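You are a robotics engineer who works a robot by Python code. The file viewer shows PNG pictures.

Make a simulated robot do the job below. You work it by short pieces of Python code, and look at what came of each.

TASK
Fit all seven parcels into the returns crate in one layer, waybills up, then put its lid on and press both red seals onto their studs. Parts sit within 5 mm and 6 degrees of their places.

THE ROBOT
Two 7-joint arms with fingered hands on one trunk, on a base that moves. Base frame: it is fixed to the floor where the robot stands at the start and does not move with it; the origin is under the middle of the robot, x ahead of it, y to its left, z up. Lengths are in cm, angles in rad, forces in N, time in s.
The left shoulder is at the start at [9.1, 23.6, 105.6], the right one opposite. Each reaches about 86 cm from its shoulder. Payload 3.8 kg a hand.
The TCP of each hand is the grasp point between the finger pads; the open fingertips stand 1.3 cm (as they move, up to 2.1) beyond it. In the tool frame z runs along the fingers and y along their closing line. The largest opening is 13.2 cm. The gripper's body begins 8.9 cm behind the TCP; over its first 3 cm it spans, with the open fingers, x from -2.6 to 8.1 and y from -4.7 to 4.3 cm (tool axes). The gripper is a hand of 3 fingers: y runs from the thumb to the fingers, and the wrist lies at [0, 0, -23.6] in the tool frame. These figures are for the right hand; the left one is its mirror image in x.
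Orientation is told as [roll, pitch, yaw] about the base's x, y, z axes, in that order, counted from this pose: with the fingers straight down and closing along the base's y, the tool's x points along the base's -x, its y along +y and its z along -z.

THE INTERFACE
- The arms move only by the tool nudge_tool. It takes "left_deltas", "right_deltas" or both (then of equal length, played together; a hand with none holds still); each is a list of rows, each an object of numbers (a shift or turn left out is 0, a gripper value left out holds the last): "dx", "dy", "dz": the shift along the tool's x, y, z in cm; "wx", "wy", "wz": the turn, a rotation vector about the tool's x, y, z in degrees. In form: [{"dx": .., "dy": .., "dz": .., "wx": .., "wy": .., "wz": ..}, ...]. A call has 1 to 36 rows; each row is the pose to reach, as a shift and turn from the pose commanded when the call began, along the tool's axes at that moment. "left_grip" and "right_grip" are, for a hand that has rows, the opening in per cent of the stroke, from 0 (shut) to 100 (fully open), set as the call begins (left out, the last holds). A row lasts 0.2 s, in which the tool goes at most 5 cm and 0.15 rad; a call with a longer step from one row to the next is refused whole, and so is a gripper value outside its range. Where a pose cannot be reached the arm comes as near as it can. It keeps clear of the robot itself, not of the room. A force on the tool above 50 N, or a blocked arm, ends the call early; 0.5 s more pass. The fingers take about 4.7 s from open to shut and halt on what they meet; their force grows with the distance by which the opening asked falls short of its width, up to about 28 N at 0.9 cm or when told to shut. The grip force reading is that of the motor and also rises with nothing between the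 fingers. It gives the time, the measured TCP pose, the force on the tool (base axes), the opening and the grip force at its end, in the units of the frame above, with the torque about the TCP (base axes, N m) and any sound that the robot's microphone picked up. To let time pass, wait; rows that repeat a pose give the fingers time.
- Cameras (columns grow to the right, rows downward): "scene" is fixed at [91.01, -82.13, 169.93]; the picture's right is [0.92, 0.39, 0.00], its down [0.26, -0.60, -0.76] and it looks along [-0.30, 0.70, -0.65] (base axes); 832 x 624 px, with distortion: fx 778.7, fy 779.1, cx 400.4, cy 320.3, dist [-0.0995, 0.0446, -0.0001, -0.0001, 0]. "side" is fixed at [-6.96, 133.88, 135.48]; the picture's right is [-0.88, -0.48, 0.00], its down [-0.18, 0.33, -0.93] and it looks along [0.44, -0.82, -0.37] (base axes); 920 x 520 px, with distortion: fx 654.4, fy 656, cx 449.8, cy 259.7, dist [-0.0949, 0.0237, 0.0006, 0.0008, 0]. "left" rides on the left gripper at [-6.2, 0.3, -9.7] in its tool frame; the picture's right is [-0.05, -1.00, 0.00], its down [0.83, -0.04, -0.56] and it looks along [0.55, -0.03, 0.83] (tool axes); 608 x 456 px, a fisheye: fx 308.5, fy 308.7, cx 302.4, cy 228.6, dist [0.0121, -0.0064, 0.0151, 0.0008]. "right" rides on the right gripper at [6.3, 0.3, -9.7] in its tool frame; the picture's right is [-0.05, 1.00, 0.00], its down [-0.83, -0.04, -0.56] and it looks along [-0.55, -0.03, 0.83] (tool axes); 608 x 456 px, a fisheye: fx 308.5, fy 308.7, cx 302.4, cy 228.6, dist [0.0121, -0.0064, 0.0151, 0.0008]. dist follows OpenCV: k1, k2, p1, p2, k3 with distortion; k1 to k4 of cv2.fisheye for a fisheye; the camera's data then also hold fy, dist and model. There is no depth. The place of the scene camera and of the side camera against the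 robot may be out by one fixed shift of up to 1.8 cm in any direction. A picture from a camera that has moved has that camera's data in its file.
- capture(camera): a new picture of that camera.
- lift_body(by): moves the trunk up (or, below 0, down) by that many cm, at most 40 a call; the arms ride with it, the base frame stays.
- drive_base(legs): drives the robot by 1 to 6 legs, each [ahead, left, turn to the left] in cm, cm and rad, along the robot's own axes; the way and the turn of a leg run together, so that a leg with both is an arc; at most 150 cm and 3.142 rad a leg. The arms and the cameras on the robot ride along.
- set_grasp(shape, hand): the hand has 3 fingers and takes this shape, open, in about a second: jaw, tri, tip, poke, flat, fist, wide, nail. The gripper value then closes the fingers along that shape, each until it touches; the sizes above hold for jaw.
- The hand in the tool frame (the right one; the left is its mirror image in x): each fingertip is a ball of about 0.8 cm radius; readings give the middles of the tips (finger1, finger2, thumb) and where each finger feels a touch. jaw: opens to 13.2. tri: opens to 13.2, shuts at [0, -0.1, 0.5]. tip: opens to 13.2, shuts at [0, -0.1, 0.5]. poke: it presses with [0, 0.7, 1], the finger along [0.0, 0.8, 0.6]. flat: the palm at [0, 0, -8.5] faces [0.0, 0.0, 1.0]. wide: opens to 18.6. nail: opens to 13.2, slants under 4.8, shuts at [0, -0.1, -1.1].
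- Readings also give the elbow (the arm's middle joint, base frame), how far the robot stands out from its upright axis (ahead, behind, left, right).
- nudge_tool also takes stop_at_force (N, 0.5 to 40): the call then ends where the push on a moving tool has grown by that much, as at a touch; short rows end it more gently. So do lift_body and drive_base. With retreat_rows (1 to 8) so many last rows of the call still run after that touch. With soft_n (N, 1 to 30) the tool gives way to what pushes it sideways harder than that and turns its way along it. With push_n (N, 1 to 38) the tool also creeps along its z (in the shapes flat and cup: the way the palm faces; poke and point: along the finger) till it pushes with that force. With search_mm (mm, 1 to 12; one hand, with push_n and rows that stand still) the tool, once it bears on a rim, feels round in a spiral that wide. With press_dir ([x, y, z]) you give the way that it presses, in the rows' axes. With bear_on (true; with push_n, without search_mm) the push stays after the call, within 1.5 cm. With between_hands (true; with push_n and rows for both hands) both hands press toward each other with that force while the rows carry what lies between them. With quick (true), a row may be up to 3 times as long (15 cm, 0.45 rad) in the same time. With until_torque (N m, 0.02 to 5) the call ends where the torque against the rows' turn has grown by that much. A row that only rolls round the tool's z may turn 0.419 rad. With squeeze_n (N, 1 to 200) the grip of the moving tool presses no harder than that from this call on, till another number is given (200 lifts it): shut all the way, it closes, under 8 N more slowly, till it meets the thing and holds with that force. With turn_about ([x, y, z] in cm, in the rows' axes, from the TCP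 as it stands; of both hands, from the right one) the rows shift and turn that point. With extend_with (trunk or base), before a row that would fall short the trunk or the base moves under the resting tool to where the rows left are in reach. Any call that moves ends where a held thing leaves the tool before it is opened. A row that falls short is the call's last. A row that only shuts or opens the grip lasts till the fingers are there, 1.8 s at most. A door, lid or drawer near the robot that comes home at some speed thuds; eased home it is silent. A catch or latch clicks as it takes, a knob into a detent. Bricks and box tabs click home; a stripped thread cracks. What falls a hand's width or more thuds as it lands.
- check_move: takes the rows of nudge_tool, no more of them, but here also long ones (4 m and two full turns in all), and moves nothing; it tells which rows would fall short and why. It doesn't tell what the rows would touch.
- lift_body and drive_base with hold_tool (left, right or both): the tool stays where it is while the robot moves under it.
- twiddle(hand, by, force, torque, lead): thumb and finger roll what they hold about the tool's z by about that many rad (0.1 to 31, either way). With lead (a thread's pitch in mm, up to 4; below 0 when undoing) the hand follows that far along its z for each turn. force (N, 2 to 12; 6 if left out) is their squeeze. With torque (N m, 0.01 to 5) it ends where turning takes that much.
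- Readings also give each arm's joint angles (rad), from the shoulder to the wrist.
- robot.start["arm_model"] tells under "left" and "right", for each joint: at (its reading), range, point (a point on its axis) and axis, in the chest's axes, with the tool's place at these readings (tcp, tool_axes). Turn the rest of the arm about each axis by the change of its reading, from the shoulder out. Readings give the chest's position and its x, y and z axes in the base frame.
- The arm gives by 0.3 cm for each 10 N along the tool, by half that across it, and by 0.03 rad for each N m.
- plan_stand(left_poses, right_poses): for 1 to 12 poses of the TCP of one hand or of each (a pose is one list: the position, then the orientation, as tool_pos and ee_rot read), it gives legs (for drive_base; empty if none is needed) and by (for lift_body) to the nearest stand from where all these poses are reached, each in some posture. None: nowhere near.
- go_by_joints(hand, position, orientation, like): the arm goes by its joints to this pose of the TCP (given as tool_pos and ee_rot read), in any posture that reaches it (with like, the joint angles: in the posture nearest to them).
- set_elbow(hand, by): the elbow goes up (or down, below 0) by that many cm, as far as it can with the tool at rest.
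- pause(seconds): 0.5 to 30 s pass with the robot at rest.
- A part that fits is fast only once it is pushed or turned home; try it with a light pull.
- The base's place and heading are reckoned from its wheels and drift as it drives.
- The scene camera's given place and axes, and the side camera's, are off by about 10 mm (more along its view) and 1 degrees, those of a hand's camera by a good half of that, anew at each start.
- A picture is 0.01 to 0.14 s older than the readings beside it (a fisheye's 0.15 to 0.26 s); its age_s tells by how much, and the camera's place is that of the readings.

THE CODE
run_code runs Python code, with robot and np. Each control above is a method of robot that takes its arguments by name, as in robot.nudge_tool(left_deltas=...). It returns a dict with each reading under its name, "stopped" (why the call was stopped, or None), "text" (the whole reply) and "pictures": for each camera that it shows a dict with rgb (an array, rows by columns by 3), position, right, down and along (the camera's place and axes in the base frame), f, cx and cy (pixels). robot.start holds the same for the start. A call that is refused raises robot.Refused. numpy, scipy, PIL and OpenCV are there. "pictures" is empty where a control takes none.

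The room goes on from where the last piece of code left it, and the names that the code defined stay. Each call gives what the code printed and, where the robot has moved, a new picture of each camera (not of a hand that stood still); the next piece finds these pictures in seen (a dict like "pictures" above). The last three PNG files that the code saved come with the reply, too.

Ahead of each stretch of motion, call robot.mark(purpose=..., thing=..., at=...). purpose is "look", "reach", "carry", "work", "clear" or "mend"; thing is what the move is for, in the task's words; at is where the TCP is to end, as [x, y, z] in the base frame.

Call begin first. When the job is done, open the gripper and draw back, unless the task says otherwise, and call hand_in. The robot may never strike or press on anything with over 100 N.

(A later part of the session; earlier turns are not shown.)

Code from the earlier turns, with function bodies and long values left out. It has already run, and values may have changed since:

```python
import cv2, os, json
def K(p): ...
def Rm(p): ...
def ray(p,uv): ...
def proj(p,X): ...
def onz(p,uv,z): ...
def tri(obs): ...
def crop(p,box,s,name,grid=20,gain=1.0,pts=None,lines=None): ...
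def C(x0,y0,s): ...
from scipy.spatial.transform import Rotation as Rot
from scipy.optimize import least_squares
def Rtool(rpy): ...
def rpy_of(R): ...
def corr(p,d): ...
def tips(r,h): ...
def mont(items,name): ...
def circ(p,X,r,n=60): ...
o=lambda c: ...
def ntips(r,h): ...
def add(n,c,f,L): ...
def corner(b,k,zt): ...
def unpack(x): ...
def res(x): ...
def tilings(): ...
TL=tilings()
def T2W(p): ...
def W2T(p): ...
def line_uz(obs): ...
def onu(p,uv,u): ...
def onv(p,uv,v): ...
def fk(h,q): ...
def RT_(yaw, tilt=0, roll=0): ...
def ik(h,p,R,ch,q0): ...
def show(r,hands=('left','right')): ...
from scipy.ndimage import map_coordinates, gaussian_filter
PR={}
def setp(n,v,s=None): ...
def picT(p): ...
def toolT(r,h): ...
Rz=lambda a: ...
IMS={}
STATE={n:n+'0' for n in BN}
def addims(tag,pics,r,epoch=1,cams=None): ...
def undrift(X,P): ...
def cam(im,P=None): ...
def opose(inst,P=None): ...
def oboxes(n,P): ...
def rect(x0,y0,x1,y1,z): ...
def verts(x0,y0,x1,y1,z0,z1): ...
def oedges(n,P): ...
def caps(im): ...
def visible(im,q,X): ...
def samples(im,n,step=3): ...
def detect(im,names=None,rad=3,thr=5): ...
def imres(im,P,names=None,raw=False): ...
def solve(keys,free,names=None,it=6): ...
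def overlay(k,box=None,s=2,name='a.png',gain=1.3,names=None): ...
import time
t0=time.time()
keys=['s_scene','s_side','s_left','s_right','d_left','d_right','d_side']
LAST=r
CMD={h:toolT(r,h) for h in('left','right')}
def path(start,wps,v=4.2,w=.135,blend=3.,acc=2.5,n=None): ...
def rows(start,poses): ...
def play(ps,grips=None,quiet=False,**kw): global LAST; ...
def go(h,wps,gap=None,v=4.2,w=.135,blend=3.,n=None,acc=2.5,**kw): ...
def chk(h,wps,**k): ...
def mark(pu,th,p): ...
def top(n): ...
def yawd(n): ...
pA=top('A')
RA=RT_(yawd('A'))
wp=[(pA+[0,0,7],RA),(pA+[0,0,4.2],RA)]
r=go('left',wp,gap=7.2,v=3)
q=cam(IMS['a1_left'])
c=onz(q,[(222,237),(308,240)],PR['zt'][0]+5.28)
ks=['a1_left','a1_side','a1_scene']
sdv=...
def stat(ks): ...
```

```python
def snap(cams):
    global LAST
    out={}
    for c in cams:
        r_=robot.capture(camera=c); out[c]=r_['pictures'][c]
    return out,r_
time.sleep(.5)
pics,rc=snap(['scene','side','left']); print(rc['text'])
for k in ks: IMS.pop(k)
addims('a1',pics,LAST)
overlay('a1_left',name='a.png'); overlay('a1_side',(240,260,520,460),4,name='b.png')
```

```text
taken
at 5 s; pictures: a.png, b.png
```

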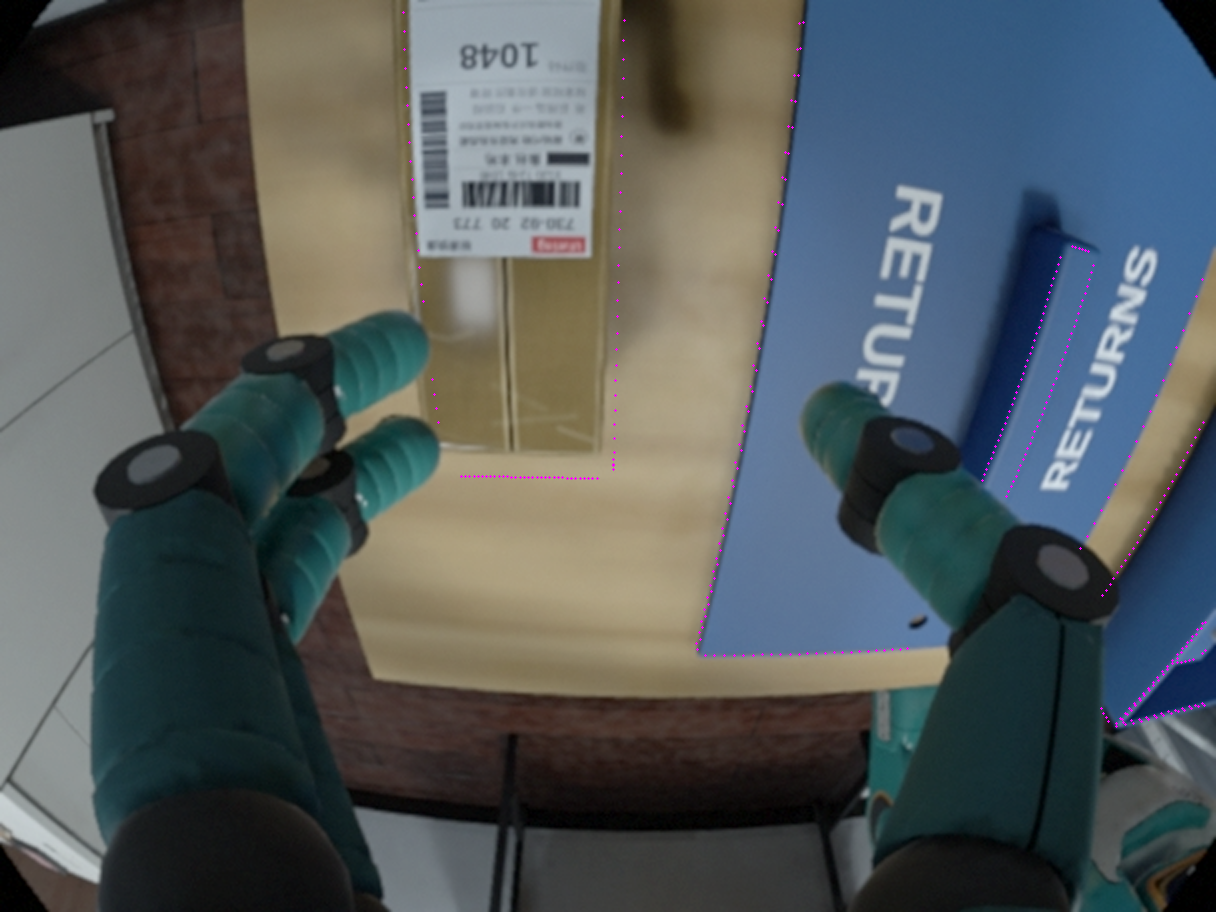

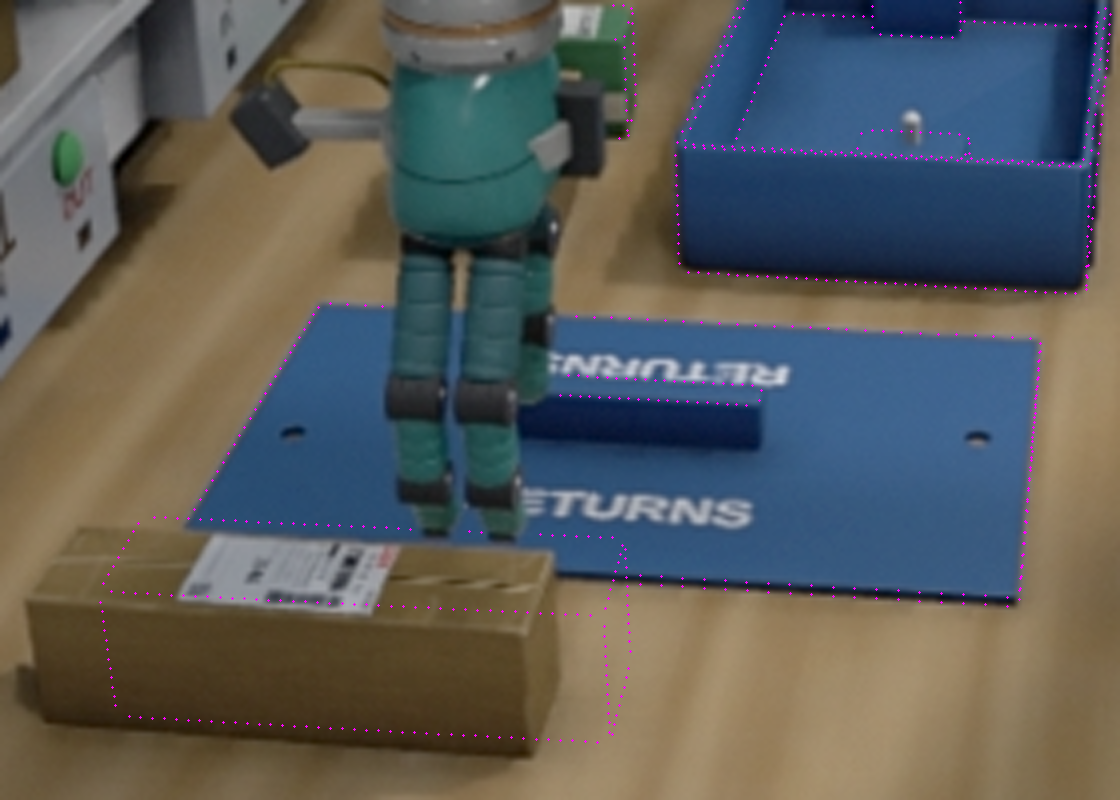

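```python
r=robot.pause(seconds=1.0); LAST=r; show(r,['left'])
p1,_=snap(['side'])
pics,rc=snap(['scene','left','side'])
d=np.abs(gaussian_filter(p1['side']['rgb'].astype(float)-pics['side']['rgb'],(1,1,0)))[360:480,180:450]; print(d.max(),d.mean())
for k in ks: IMS.pop(k)
addims('a1',pics,LAST)
overlay('a1_left',name='a.png'); crop(pics['side'],(180,260,460,480),4,name='b.png',gain=1.3)
```

```text
t 5.6 stopped: None
left T [62.91 49.43 87.6 ] rpy [-0.06 -0.06  0.46] F [0.  0.1 0.4] tq [0.02, -0.02, -0.02] gap 7.16 gf 0.1
   tips [[-1.23, 4.38, 0.56], [1.24, 4.39, 0.48], [0.06, -4.49, 0.38]] q [1.468, 1.628, -0.878, 1.342, -1.463, 1.63, -1.449] elbow [ 33.  50. 109.]
   extra {'left_mean force': [-0.05, 0.12, -0.15], 'right_mean force': [0.14, 0.12, -0.08]}
1.919924278794485 0.3548713111799609
at 6 s; pictures: scene, side, a.png, b.png
```

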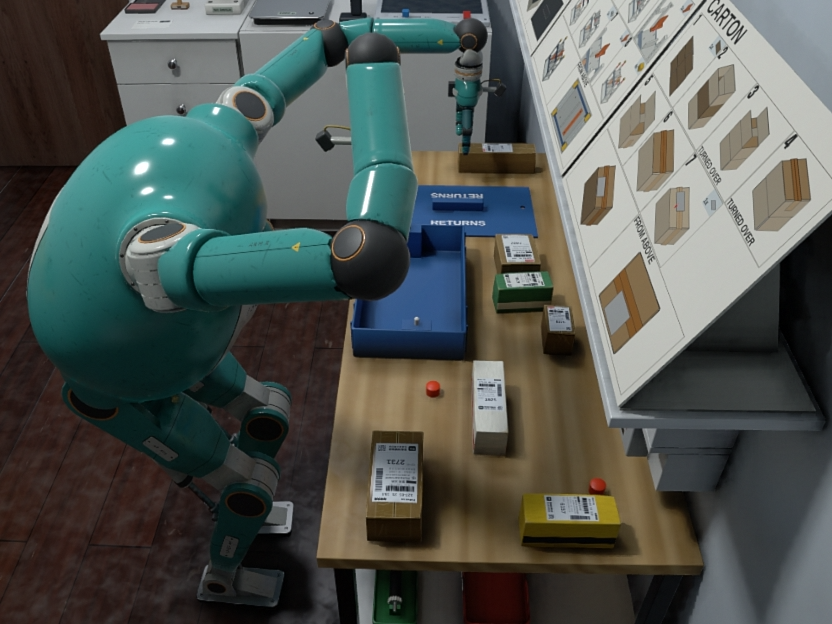

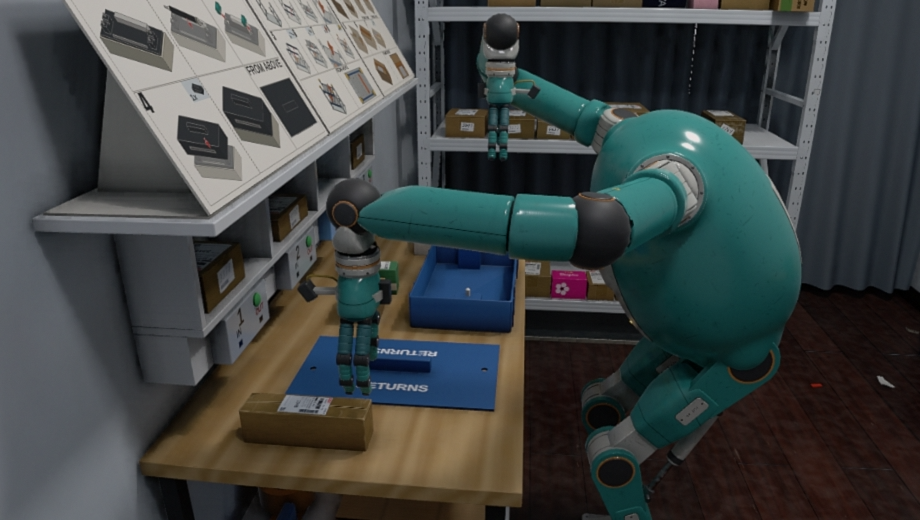

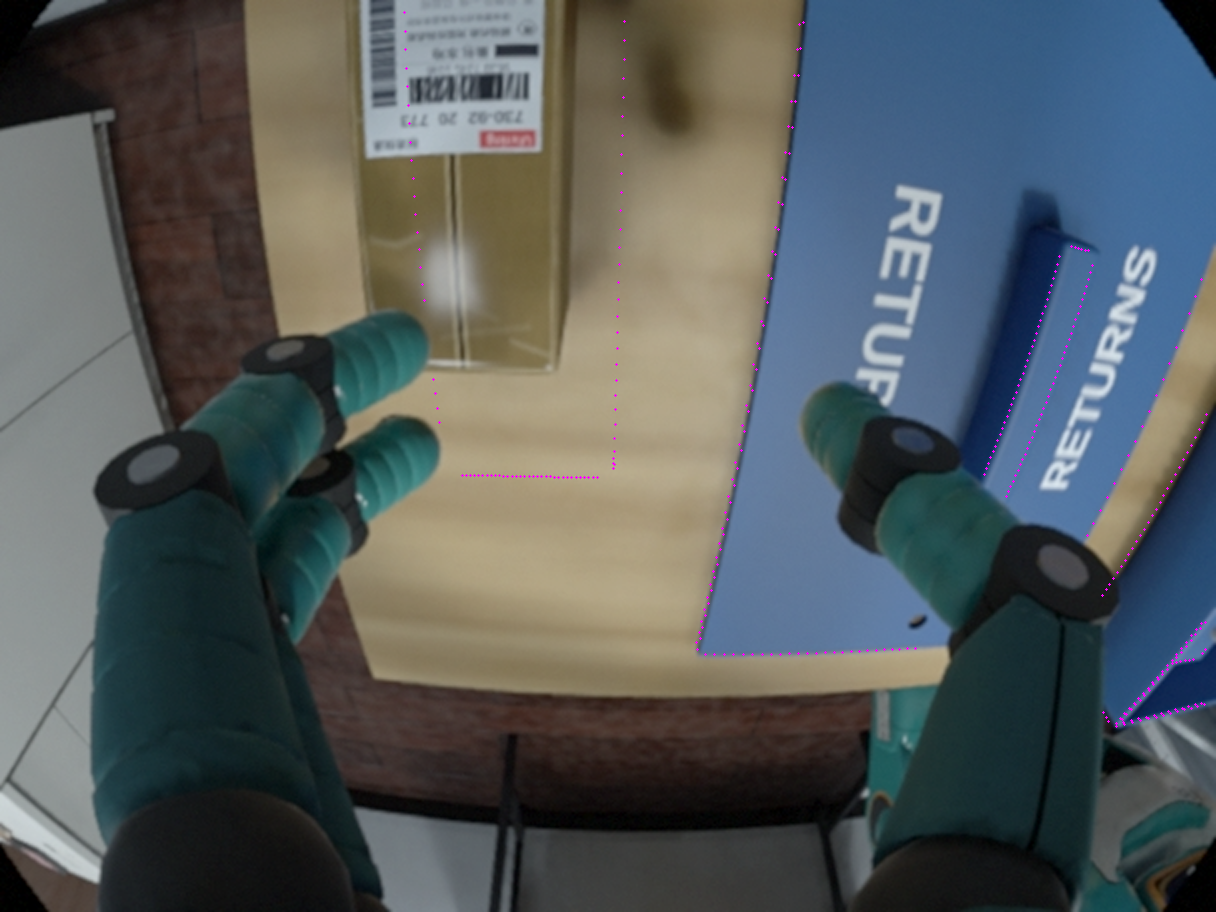

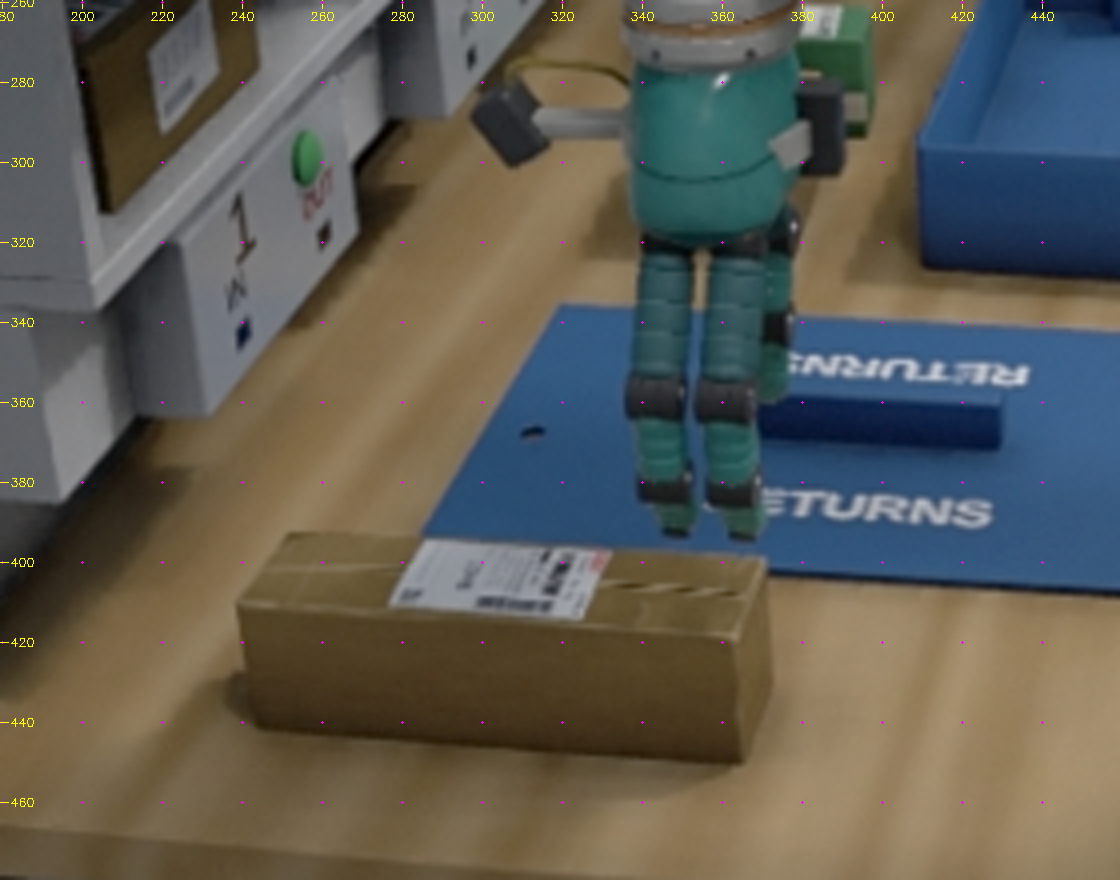

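```python
f=C(180,260,4); q=cam(IMS['a1_side']); c=onz(q,[f(236,603),f(735,637),f(768,557),f(287,532)],PR['zt'][0]+5.28); print(c)
setp('A1',np.r_[c.mean(0)[:2],0],[2,2,.2])
for rad in(4,3,2):
    for k in ks: detect(IMS[k],rad=rad)
    sdv=solve(ks,['A1','img_a1_left'])
print(PR['A1'],PR['img_a1_left'])
keys+=ks
for rad in(2.5,2):
    for k in keys: detect(IMS[k],rad=rad)
    sdv=solve(keys,list(PR),it=5)
for n in PR: print(n,PR[n])
stat(ks)
overlay('a1_left',name='a.png')
im=IMS['a1_left']; q=corr(im['p'],PR['cam_left']); X=W2T(tips(LAST,'left'))
crop(q,(120,130,480,300),4,'b.png',grid=0,gain=1.5,lines=[circ(q,x,rr) for x,rr in zip(X,(.8,.8,.9))])
```

```text
[[79.609 55.807 83.37 ]
 [61.951 55.606 83.37 ]
 [61.91  50.794 83.37 ]
 [79.566 51.333 83.37 ]]
[70.805 53.392  0.015] [-0.111  0.049 -0.083  0.001 -0.001  0.001]
cam_scene [ 0.594  0.6   -0.245 -0.003  0.011  0.003]
cam_side [ 0.885  0.173 -0.067 -0.006 -0.002 -0.007]
cam_left [-0.058  0.519  0.122 -0.005  0.009 -0.003]
cam_right [-0.219  0.863 -0.114  0.005 -0.007 -0.001]
drift [ 0.253 -0.046  0.004]
zt [78.104]
size_crate [19.1   32.102  6.465]
crate0 [52.472  2.882 -0.014]
size_lid [33.001 20.01   0.367]
lid0 [61.476 34.307  0.005]
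size_A [17.714  4.847  5.267]
A0 [62.95  49.391  0.003]
size_B [ 7.428 10.021  5.161]
B0 [72.439 13.002  0.061]
size_G [9.999 4.775 5.608]
G0 [72.717  2.395  0.102]
size_Sm [4.782 7.288 4.849]
Sm0 [78.111 -7.593 -0.04 ]
size_W [ 4.756 15.171  5.221]
W0 [ 65.234 -26.254  -0.011]
size_Y [12.486  4.732  5.541]
Y0 [ 75.004 -47.476  -0.   ]
size_Bg [ 7.44  15.199  5.443]
Bg0 [ 51.39  -41.985   0.009]
cin [ 0.332  0.413  2.491 13.131  1.317]
handle [10.642  1.641  2.299]
img_s_right [-0.007  0.053  0.039  0.001  0.001  0.001]
img_s_left [ 0.01  -0.045  0.007  0.001  0.001  0.001]
img_d_right [ 0.043  0.004 -0.013  0.001 -0.001 -0.   ]
img_d_left [-0.002 -0.023  0.066 -0.001 -0.    -0.001]
img_a1_right [0. 0. 0. 0. 0. 0.]
img_a1_left [-0.046  0.02  -0.059  0.    -0.001  0.   ]
A1 [70.86  53.382  0.013]
a1_left {'crate': (90, 0.42), 'lid': (149, 0.25), 'A': (81, 0.21)}
a1_side {'crate': (234, 0.38), 'lid': (174, 0.18), 'A': (161, 0.24), 'G': (25, 0.26), 'W': (6, 0.58)}
a1_scene {'crate': (299, 0.33), 'lid': (97, 0.2), 'A': (95, 0.38), 'B': (64, 0.27), 'G': (86, 0.24), 'Sm': (63, 0.33), 'W': (117, 0.3), 'Y': (138, 0.21), 'Bg': (115, 0.26)}
at 6 s; pictures: a.png, b.png
```

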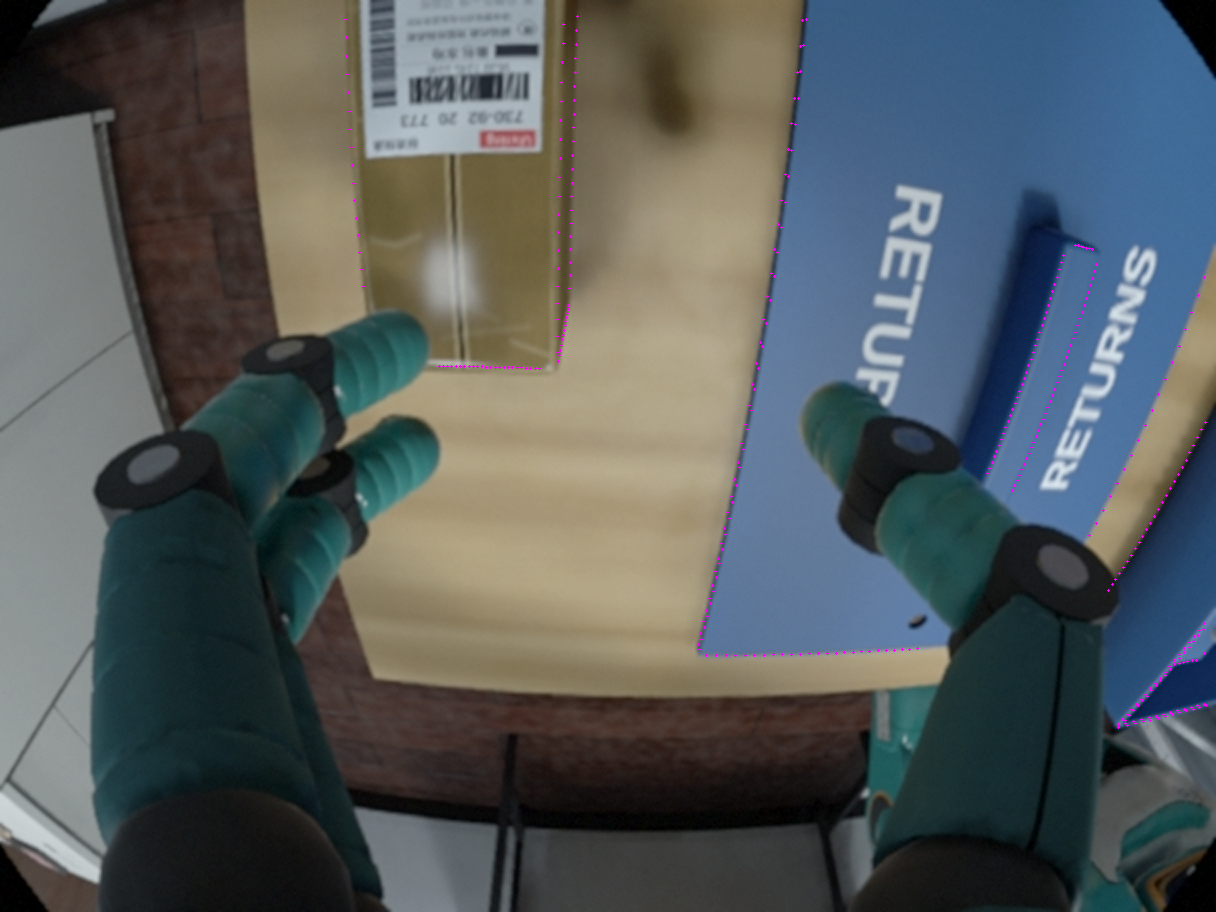

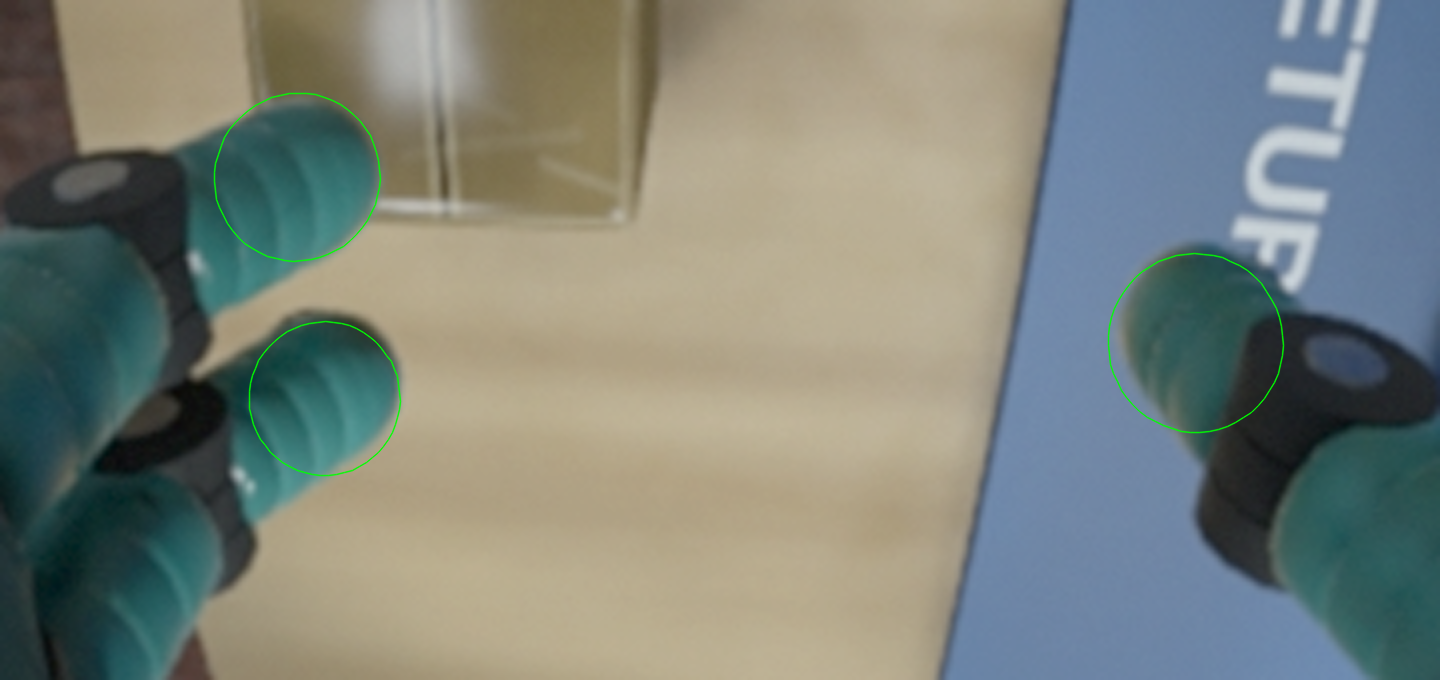

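```python
def sync(h):
    CMD[h]=toolT(LAST,h)
CMD['left']=(CMD['left'][0],Rz(np.radians(.25))@CMD['left'][1])
pA=top('A'); RA=RT_(yawd('A')); g=pA+[0,0,-.8]
mark('reach','the long brown parcel',g)
r=go('left',[([66,pA[1],86],RA),([69.6,pA[1],84],RA),(g,RA)],v=2.5,blend=1.5)
pics,_=snap(['left']); addims('a2',pics,r)
for rad in(4,2):
    detect(IMS['a2_left'],rad=rad); solve(['a2_left'],['img_a2_left'])
print(PR['img_a2_left']); stat(['a2_left']); overlay('a2_left',name='a.png')
```

```text
t 7.1 stopped: None
left T [70.91 53.41 82.65] rpy [-0.17  0.06  0.46] F [ 1.   0.5 -1. ] tq [0.02, 0.02, 0.0] gap 7.17 gf 0.0
   tips [[-1.23, 4.38, 0.56], [1.24, 4.39, 0.48], [0.06, -4.49, 0.38]] q [1.649, 1.258, -0.956, 0.654, -1.67, 1.621, -1.796] elbow [ 43.  44. 105.]
   extra {"left joints allow a turn about the tool's z of": [1.222, -4.712]}
   err [0.05 0.03 0.08] [-0.17  0.06 -0.29]
[-0.033  0.099 -0.016 -0.005  0.    -0.001]
a2_left {'crate': (91, 0.57), 'lid': (132, 0.22), 'A': (62, 0.99)}
at 7 s; pictures: scene, left, side, a.png
```

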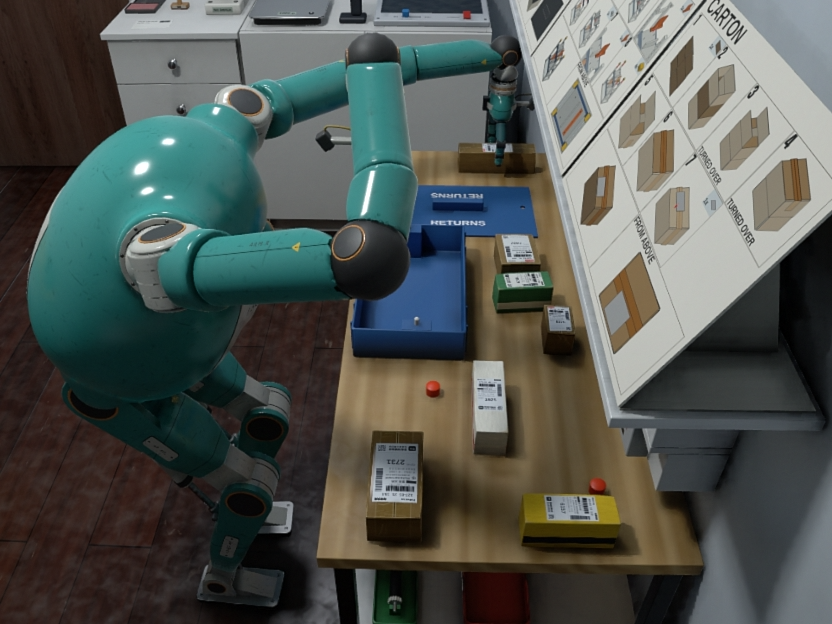

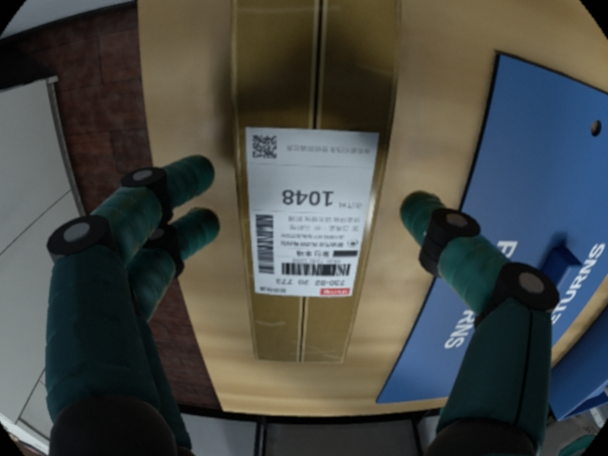

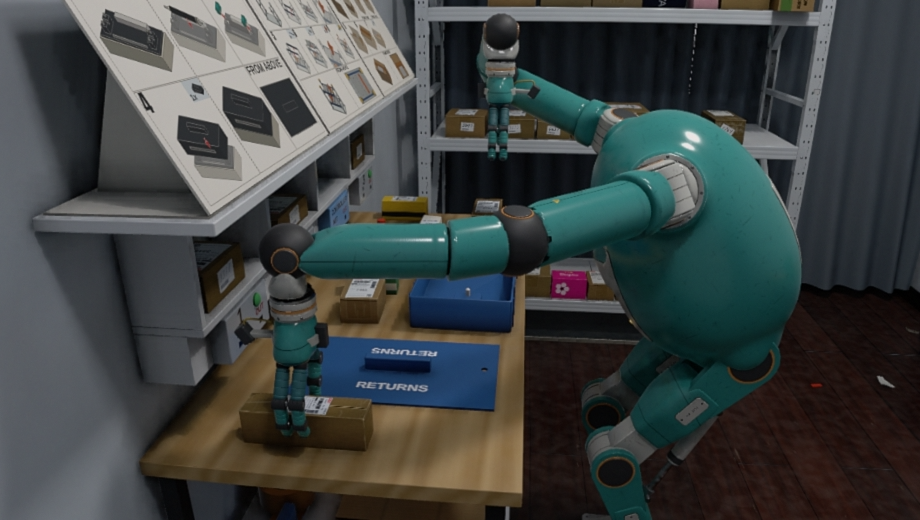

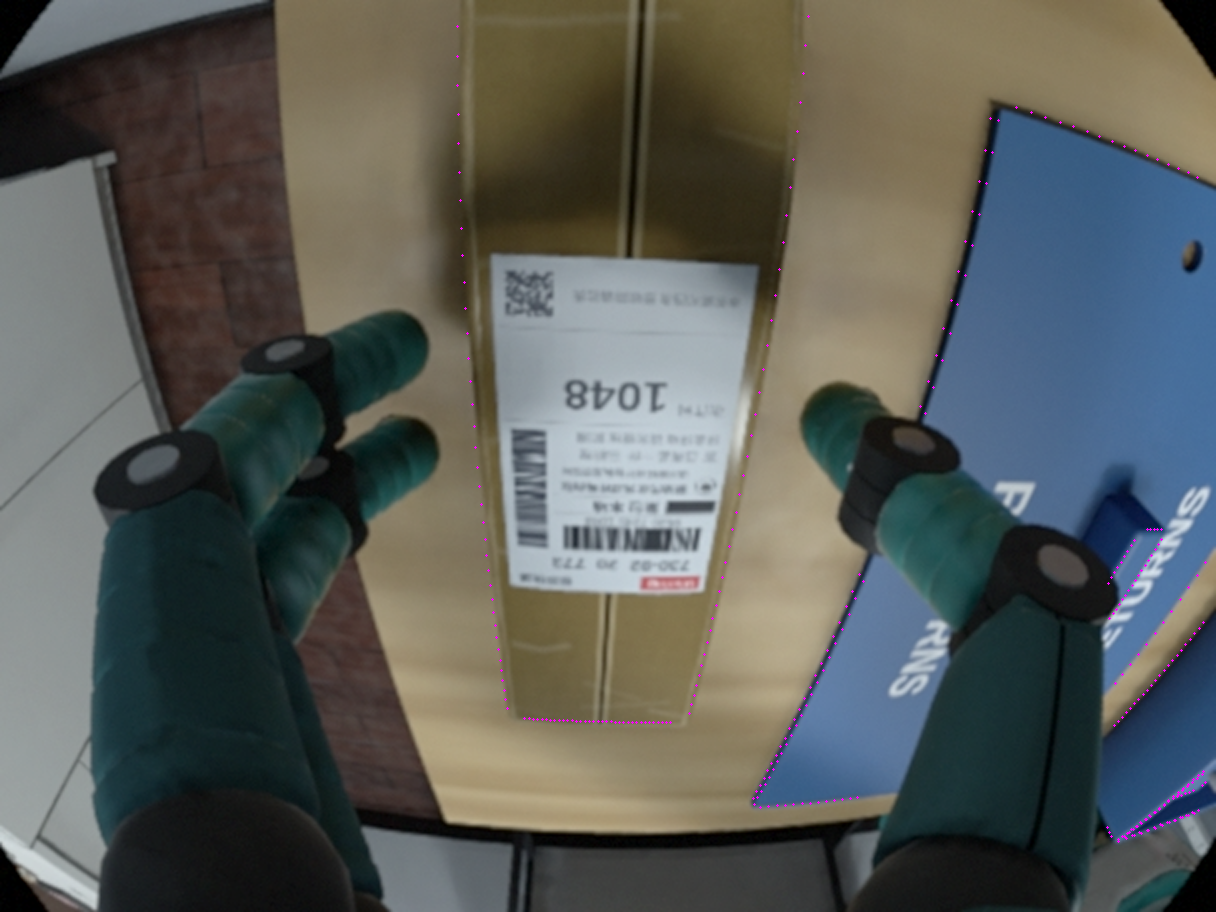

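```python
SOL=TL[1]
def slot(n):
    i,j,a,b=SOL[n]; t,R=opose(STATE['crate']); return t+R@[(i+a/2-3.5)*2.6,(j+b/2-6)*2.6,PR['cin'][1]]
def grip(h,gap,n=1,**kw): return play({h:[CMD[h]]*n},{h:gap},**kw)
def cyaw(): return yawd('crate')
REF={'A':'a2_left'}
r=grip('left',0,squeeze_n=14)
if 4.2<r['left_finger_gap']<5.0 and not r['stopped']:
    hA=CMD['left'][0][2]-PR['zt'][0]; rim=PR['zt'][0]+PR['size_crate'][2]
    s=slot('A'); Rc=RT_(cyaw()); hov=np.r_[s[:2],rim+hA+1.0]
    wp=[(g+[-.3,0,1.8],RA),([66,50,85.5],RA),([58,34,rim+hA+3.5],RA),([s[0],12,rim+hA+3.5],Rc),(hov,Rc)]
    mark('carry','the long brown parcel',np.r_[s[:2],s[2]+hA])
    r=go('left',wp,v=3.6,blend=1.8)
```

```text
t 8.8 stopped: None
left T [70.9  53.44 82.63] rpy [-0.06 -0.06  0.46] F [-0.2  0.6  0.2] tq [0.03, -0.01, 0.02] gap 4.46 gf 14.0
   tips [[-1.17, 3.07, 0.49], [1.26, 2.98, 0.52], [0.03, -2.97, 0.44]] q [1.648, 1.26, -0.955, 0.66, -1.67, 1.62, -1.792] elbow [ 42.  44. 105.]
   extra {'left_mean force': [-0.05, 0.07, -0.08], 'left_touch': [[-1.2, 2.49, 0.44], [1.05, 2.51, 0.43], [-0.03, -2.39, 0.32]], 'right_mean force': [0.05, -0.13, -0.19], "left joints allow a turn about the tool's z of": [1.222, -4.712]}
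   err [0.04 0.06 0.06] [-0.06 -0.06 -0.29]
t 12.8 stopped: None
left T [52.26  5.41 89.92] rpy [ 0.06  0.   -0.97] F [-1.  -0.1 -1.5] tq [0.0, 0.02, 0.0] gap 4.42 gf 14.5
   tips [[-1.22, 2.92, 0.44], [1.26, 2.98, 0.52], [0.03, -2.97, 0.44]] q [1.932, 0.97, -1.042, 2.089, -1.417, 1.749, -0.024] elbow [ 49.  35. 108.]
   extra {'left_touch': [[-1.24, 2.46, 0.46], [1.11, 2.54, 0.49], [-0.07, -2.38, 0.44]], "left joints allow a turn about the tool's z of": [2.967, -2.967]}
   err [-0.25 -0.07 -0.12] [ 0.06 -0.   -0.16]
at 13 s; pictures: scene, left, side
```

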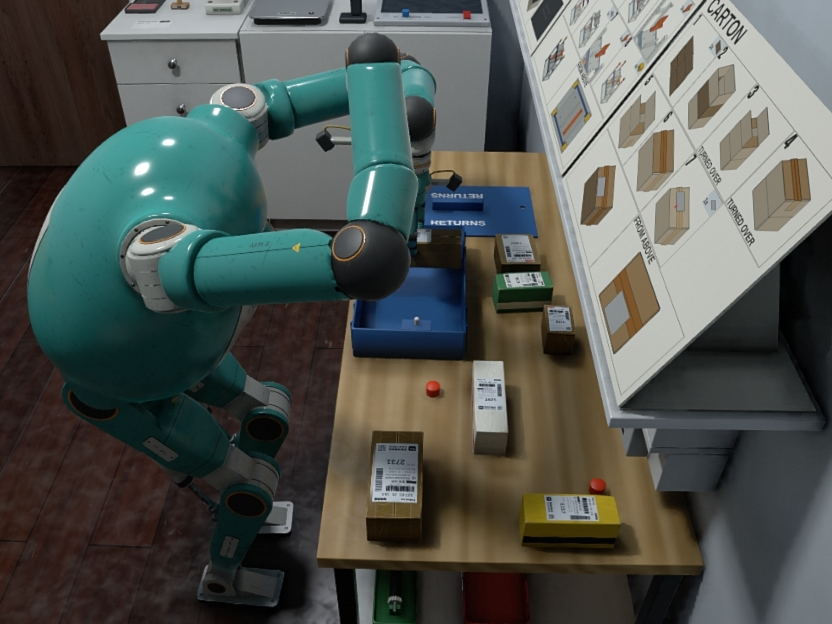

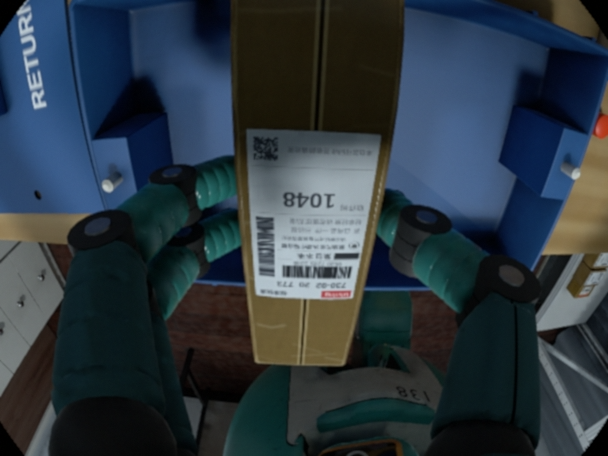

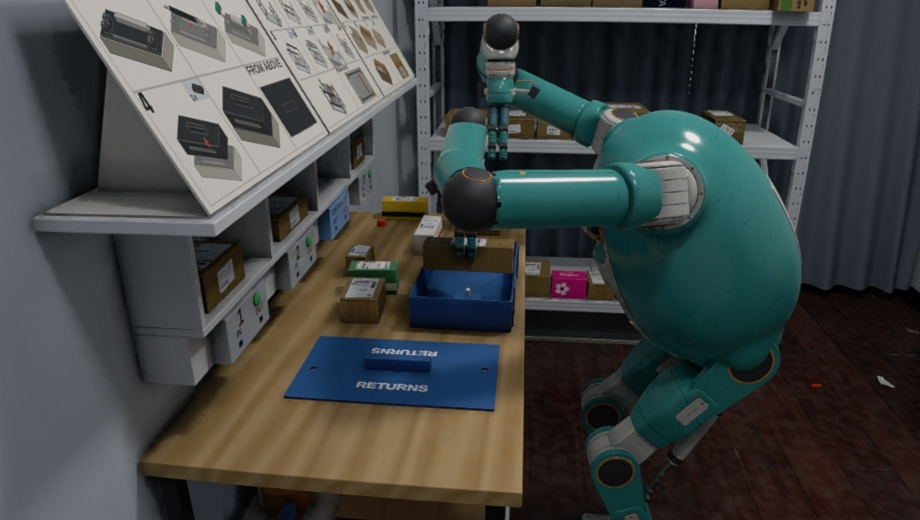

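```python
def opose(inst,P=None):
    P=P or PR; v=P[inst]
    if len(v)==6: return v[:3].copy(),Rot.from_rotvec([v[3],v[4],0]).as_matrix()@Rz(v[5])
    return np.array([v[0],v[1],P['zt'][0]+(P['cin'][1] if '_in' in inst else 0)]),Rz(v[2])
def to6(t,R):
    z=R[:,2]; ax=np.cross([0,0,1],z); s=np.linalg.norm(ax); rv=ax/max(s,1e-12)*np.arctan2(s,z[2]); Y=Rot.from_rotvec(rv).as_matrix().T@R
    return np.r_[t,rv[:2],np.arctan2(Y[1,0],Y[0,0])]
def track(n,k0,k1):
    """pose of held parcel n in the camera of k1, from its top's texture as seen in k0"""
    a,b=IMS[k0],IMS[k1]; q=cam(a); t,R=opose(a['st'][n]); sx,sy,h=PR['size_'+n]
    g0,g1=[cv2.cvtColor(i['p']['rgb'],cv2.COLOR_RGB2GRAY).astype(np.float32) for i in(a,b)]
    def nz(g): m=gaussian_filter(g,5); s=np.sqrt(gaussian_filter((g-m)**2,5))+.04*m+1; return np.clip(128+50*(g-m)/s,0,255).astype(np.uint8)
    n0,n1=nz(g0),nz(g1); ft=cv2.goodFeaturesToTrack(g0,800,.02,4)[:,0]
    d=ray(q,ft)@R; o=(q['position']-t)@R; X=o+d*((h-o[2])/d[:,2])[:,None]
    ok=(np.abs(X[:,0])<sx/2-.5)&(np.abs(X[:,1])<sy/2-.5)&(d[:,2]<0); ok&=visible(a,q,X@R.T+t); ft,X=ft[ok],X[ok]
    f1,st,_=cv2.calcOpticalFlowPyrLK(n0,n1,ft[:,None],None,winSize=(13,13),maxLevel=3); f1=f1[:,0]; ok=st[:,0]>0; X,f1,ft=X[ok],f1[ok],ft[ok]
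    c=np.array([0,0,h-1])
    def ap(x): Rn=R@Rot.from_rotvec(x[3:]).as_matrix(); return t+R@(c+x[:3])-Rn@c,Rn
    def f(x): tn,Rn=ap(x); return (proj(q,X@Rn.T+tn)-f1).ravel()
    s=least_squares(f,np.zeros(6),loss='cauchy',f_scale=1.); s=least_squares(f,s.x,loss='cauchy',f_scale=.2); tn,Rn=ap(s.x)
    print('track',len(X),'res',np.median(np.abs(s.fun)).round(2),'shift',s.x[:3].round(3),'turn',np.degrees(s.x[3:]).round(2))
    return Rm(q)@(tn-q['position']),Rm(q)@Rn
def hover(n,h,tag,cams=('scene','side','left','right')):
    global LAST
    pics,_=snap([c for c in cams if c!=h]+[h]); inst=n+'_h'+tag; STATE[n]=inst; addims(tag,pics,LAST); k=tag+'_'+h; im=IMS[k]
    tc,Rc_=track(n,REF[n],k)
    def upd(): q=cam(im); setp(inst,to6(q['position']+Rm(q).T@tc,Rm(q).T@Rc_),[.3,.3,.3,.003,.003,.01])
    upd(); oth=[m for m in STATE if m!=n]
    for rad in(5,3,2):
        detect(im,oth,rad=rad); solve([k],['img_'+k],oth); upd()
    print('img',PR['img_'+k]); rel(n); T0=PR[inst].copy()
    ks=[tag+'_'+c for c in cams]
    for rad in(3,2):
        for kk in ks: detect(IMS[kk],rad=rad)
        solve(ks,[inst]+['img_'+kk for kk in ks if 'img_'+kk in PR])
    rel(n); stat(ks); return ks,T0
def rel(n):
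    t,R=opose(STATE[n]); tc,Rc_=opose(STATE['crate']); v=to6(Rc_.T@(t-slot(n)),Rc_.T@R)
    print(n,'bottom from slot',v[:3].round(2),'tilt',np.degrees(v[3:5]).round(2),'yaw',((np.degrees(v[5])+45)%90-45).round(2)); return v
ks,T0=hover('A','left','a3')
overlay('a3_left',name='a.png',gain=1.6); overlay('a3_right',(270,40,608,320),4,name='b.png'); overlay('a3_side',(390,220,540,340),7,name='c.png',gain=1.6)
```

```text
track 200 res 0.1 shift [-0.011 -0.04   0.136] turn [ 0.1  -0.01 -0.04]
img [ 0.223  0.163  0.002  0.001 -0.    -0.001]
A bottom from slot [-0.09  0.25  7.17] tilt [ 0.69 -0.11] yaw 0.14
A bottom from slot [-0.27  0.3   7.18] tilt [0.69 0.19] yaw 0.13
a3_scene {'crate': (267, 0.41), 'lid': (74, 0.16), 'A': (52, 0.87), 'B': (62, 0.28), 'G': (86, 0.25), 'Sm': (63, 0.36), 'W': (117, 0.28), 'Y': (137, 0.21), 'Bg': (112, 0.25)}
a3_side {'crate': (220, 0.4), 'lid': (227, 0.2), 'A': (87, 0.35), 'B': (75, 0.27), 'G': (60, 0.21), 'Sm': (31, 0.4), 'W': (38, 0.18), 'Y': (51, 0.29)}
a3_left {'crate': (316, 0.32), 'lid': (60, 0.24), 'A': (82, 0.3)}
a3_right {'crate': (376, 0.34), 'lid': (48, 0.1), 'A': (126, 1.02), 'B': (55, 0.16), 'G': (97, 0.44), 'Sm': (71, 0.42), 'W': (141, 0.34), 'Bg': (146, 0.21)}
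at 13 s; pictures: a.png, b.png, c.png
```

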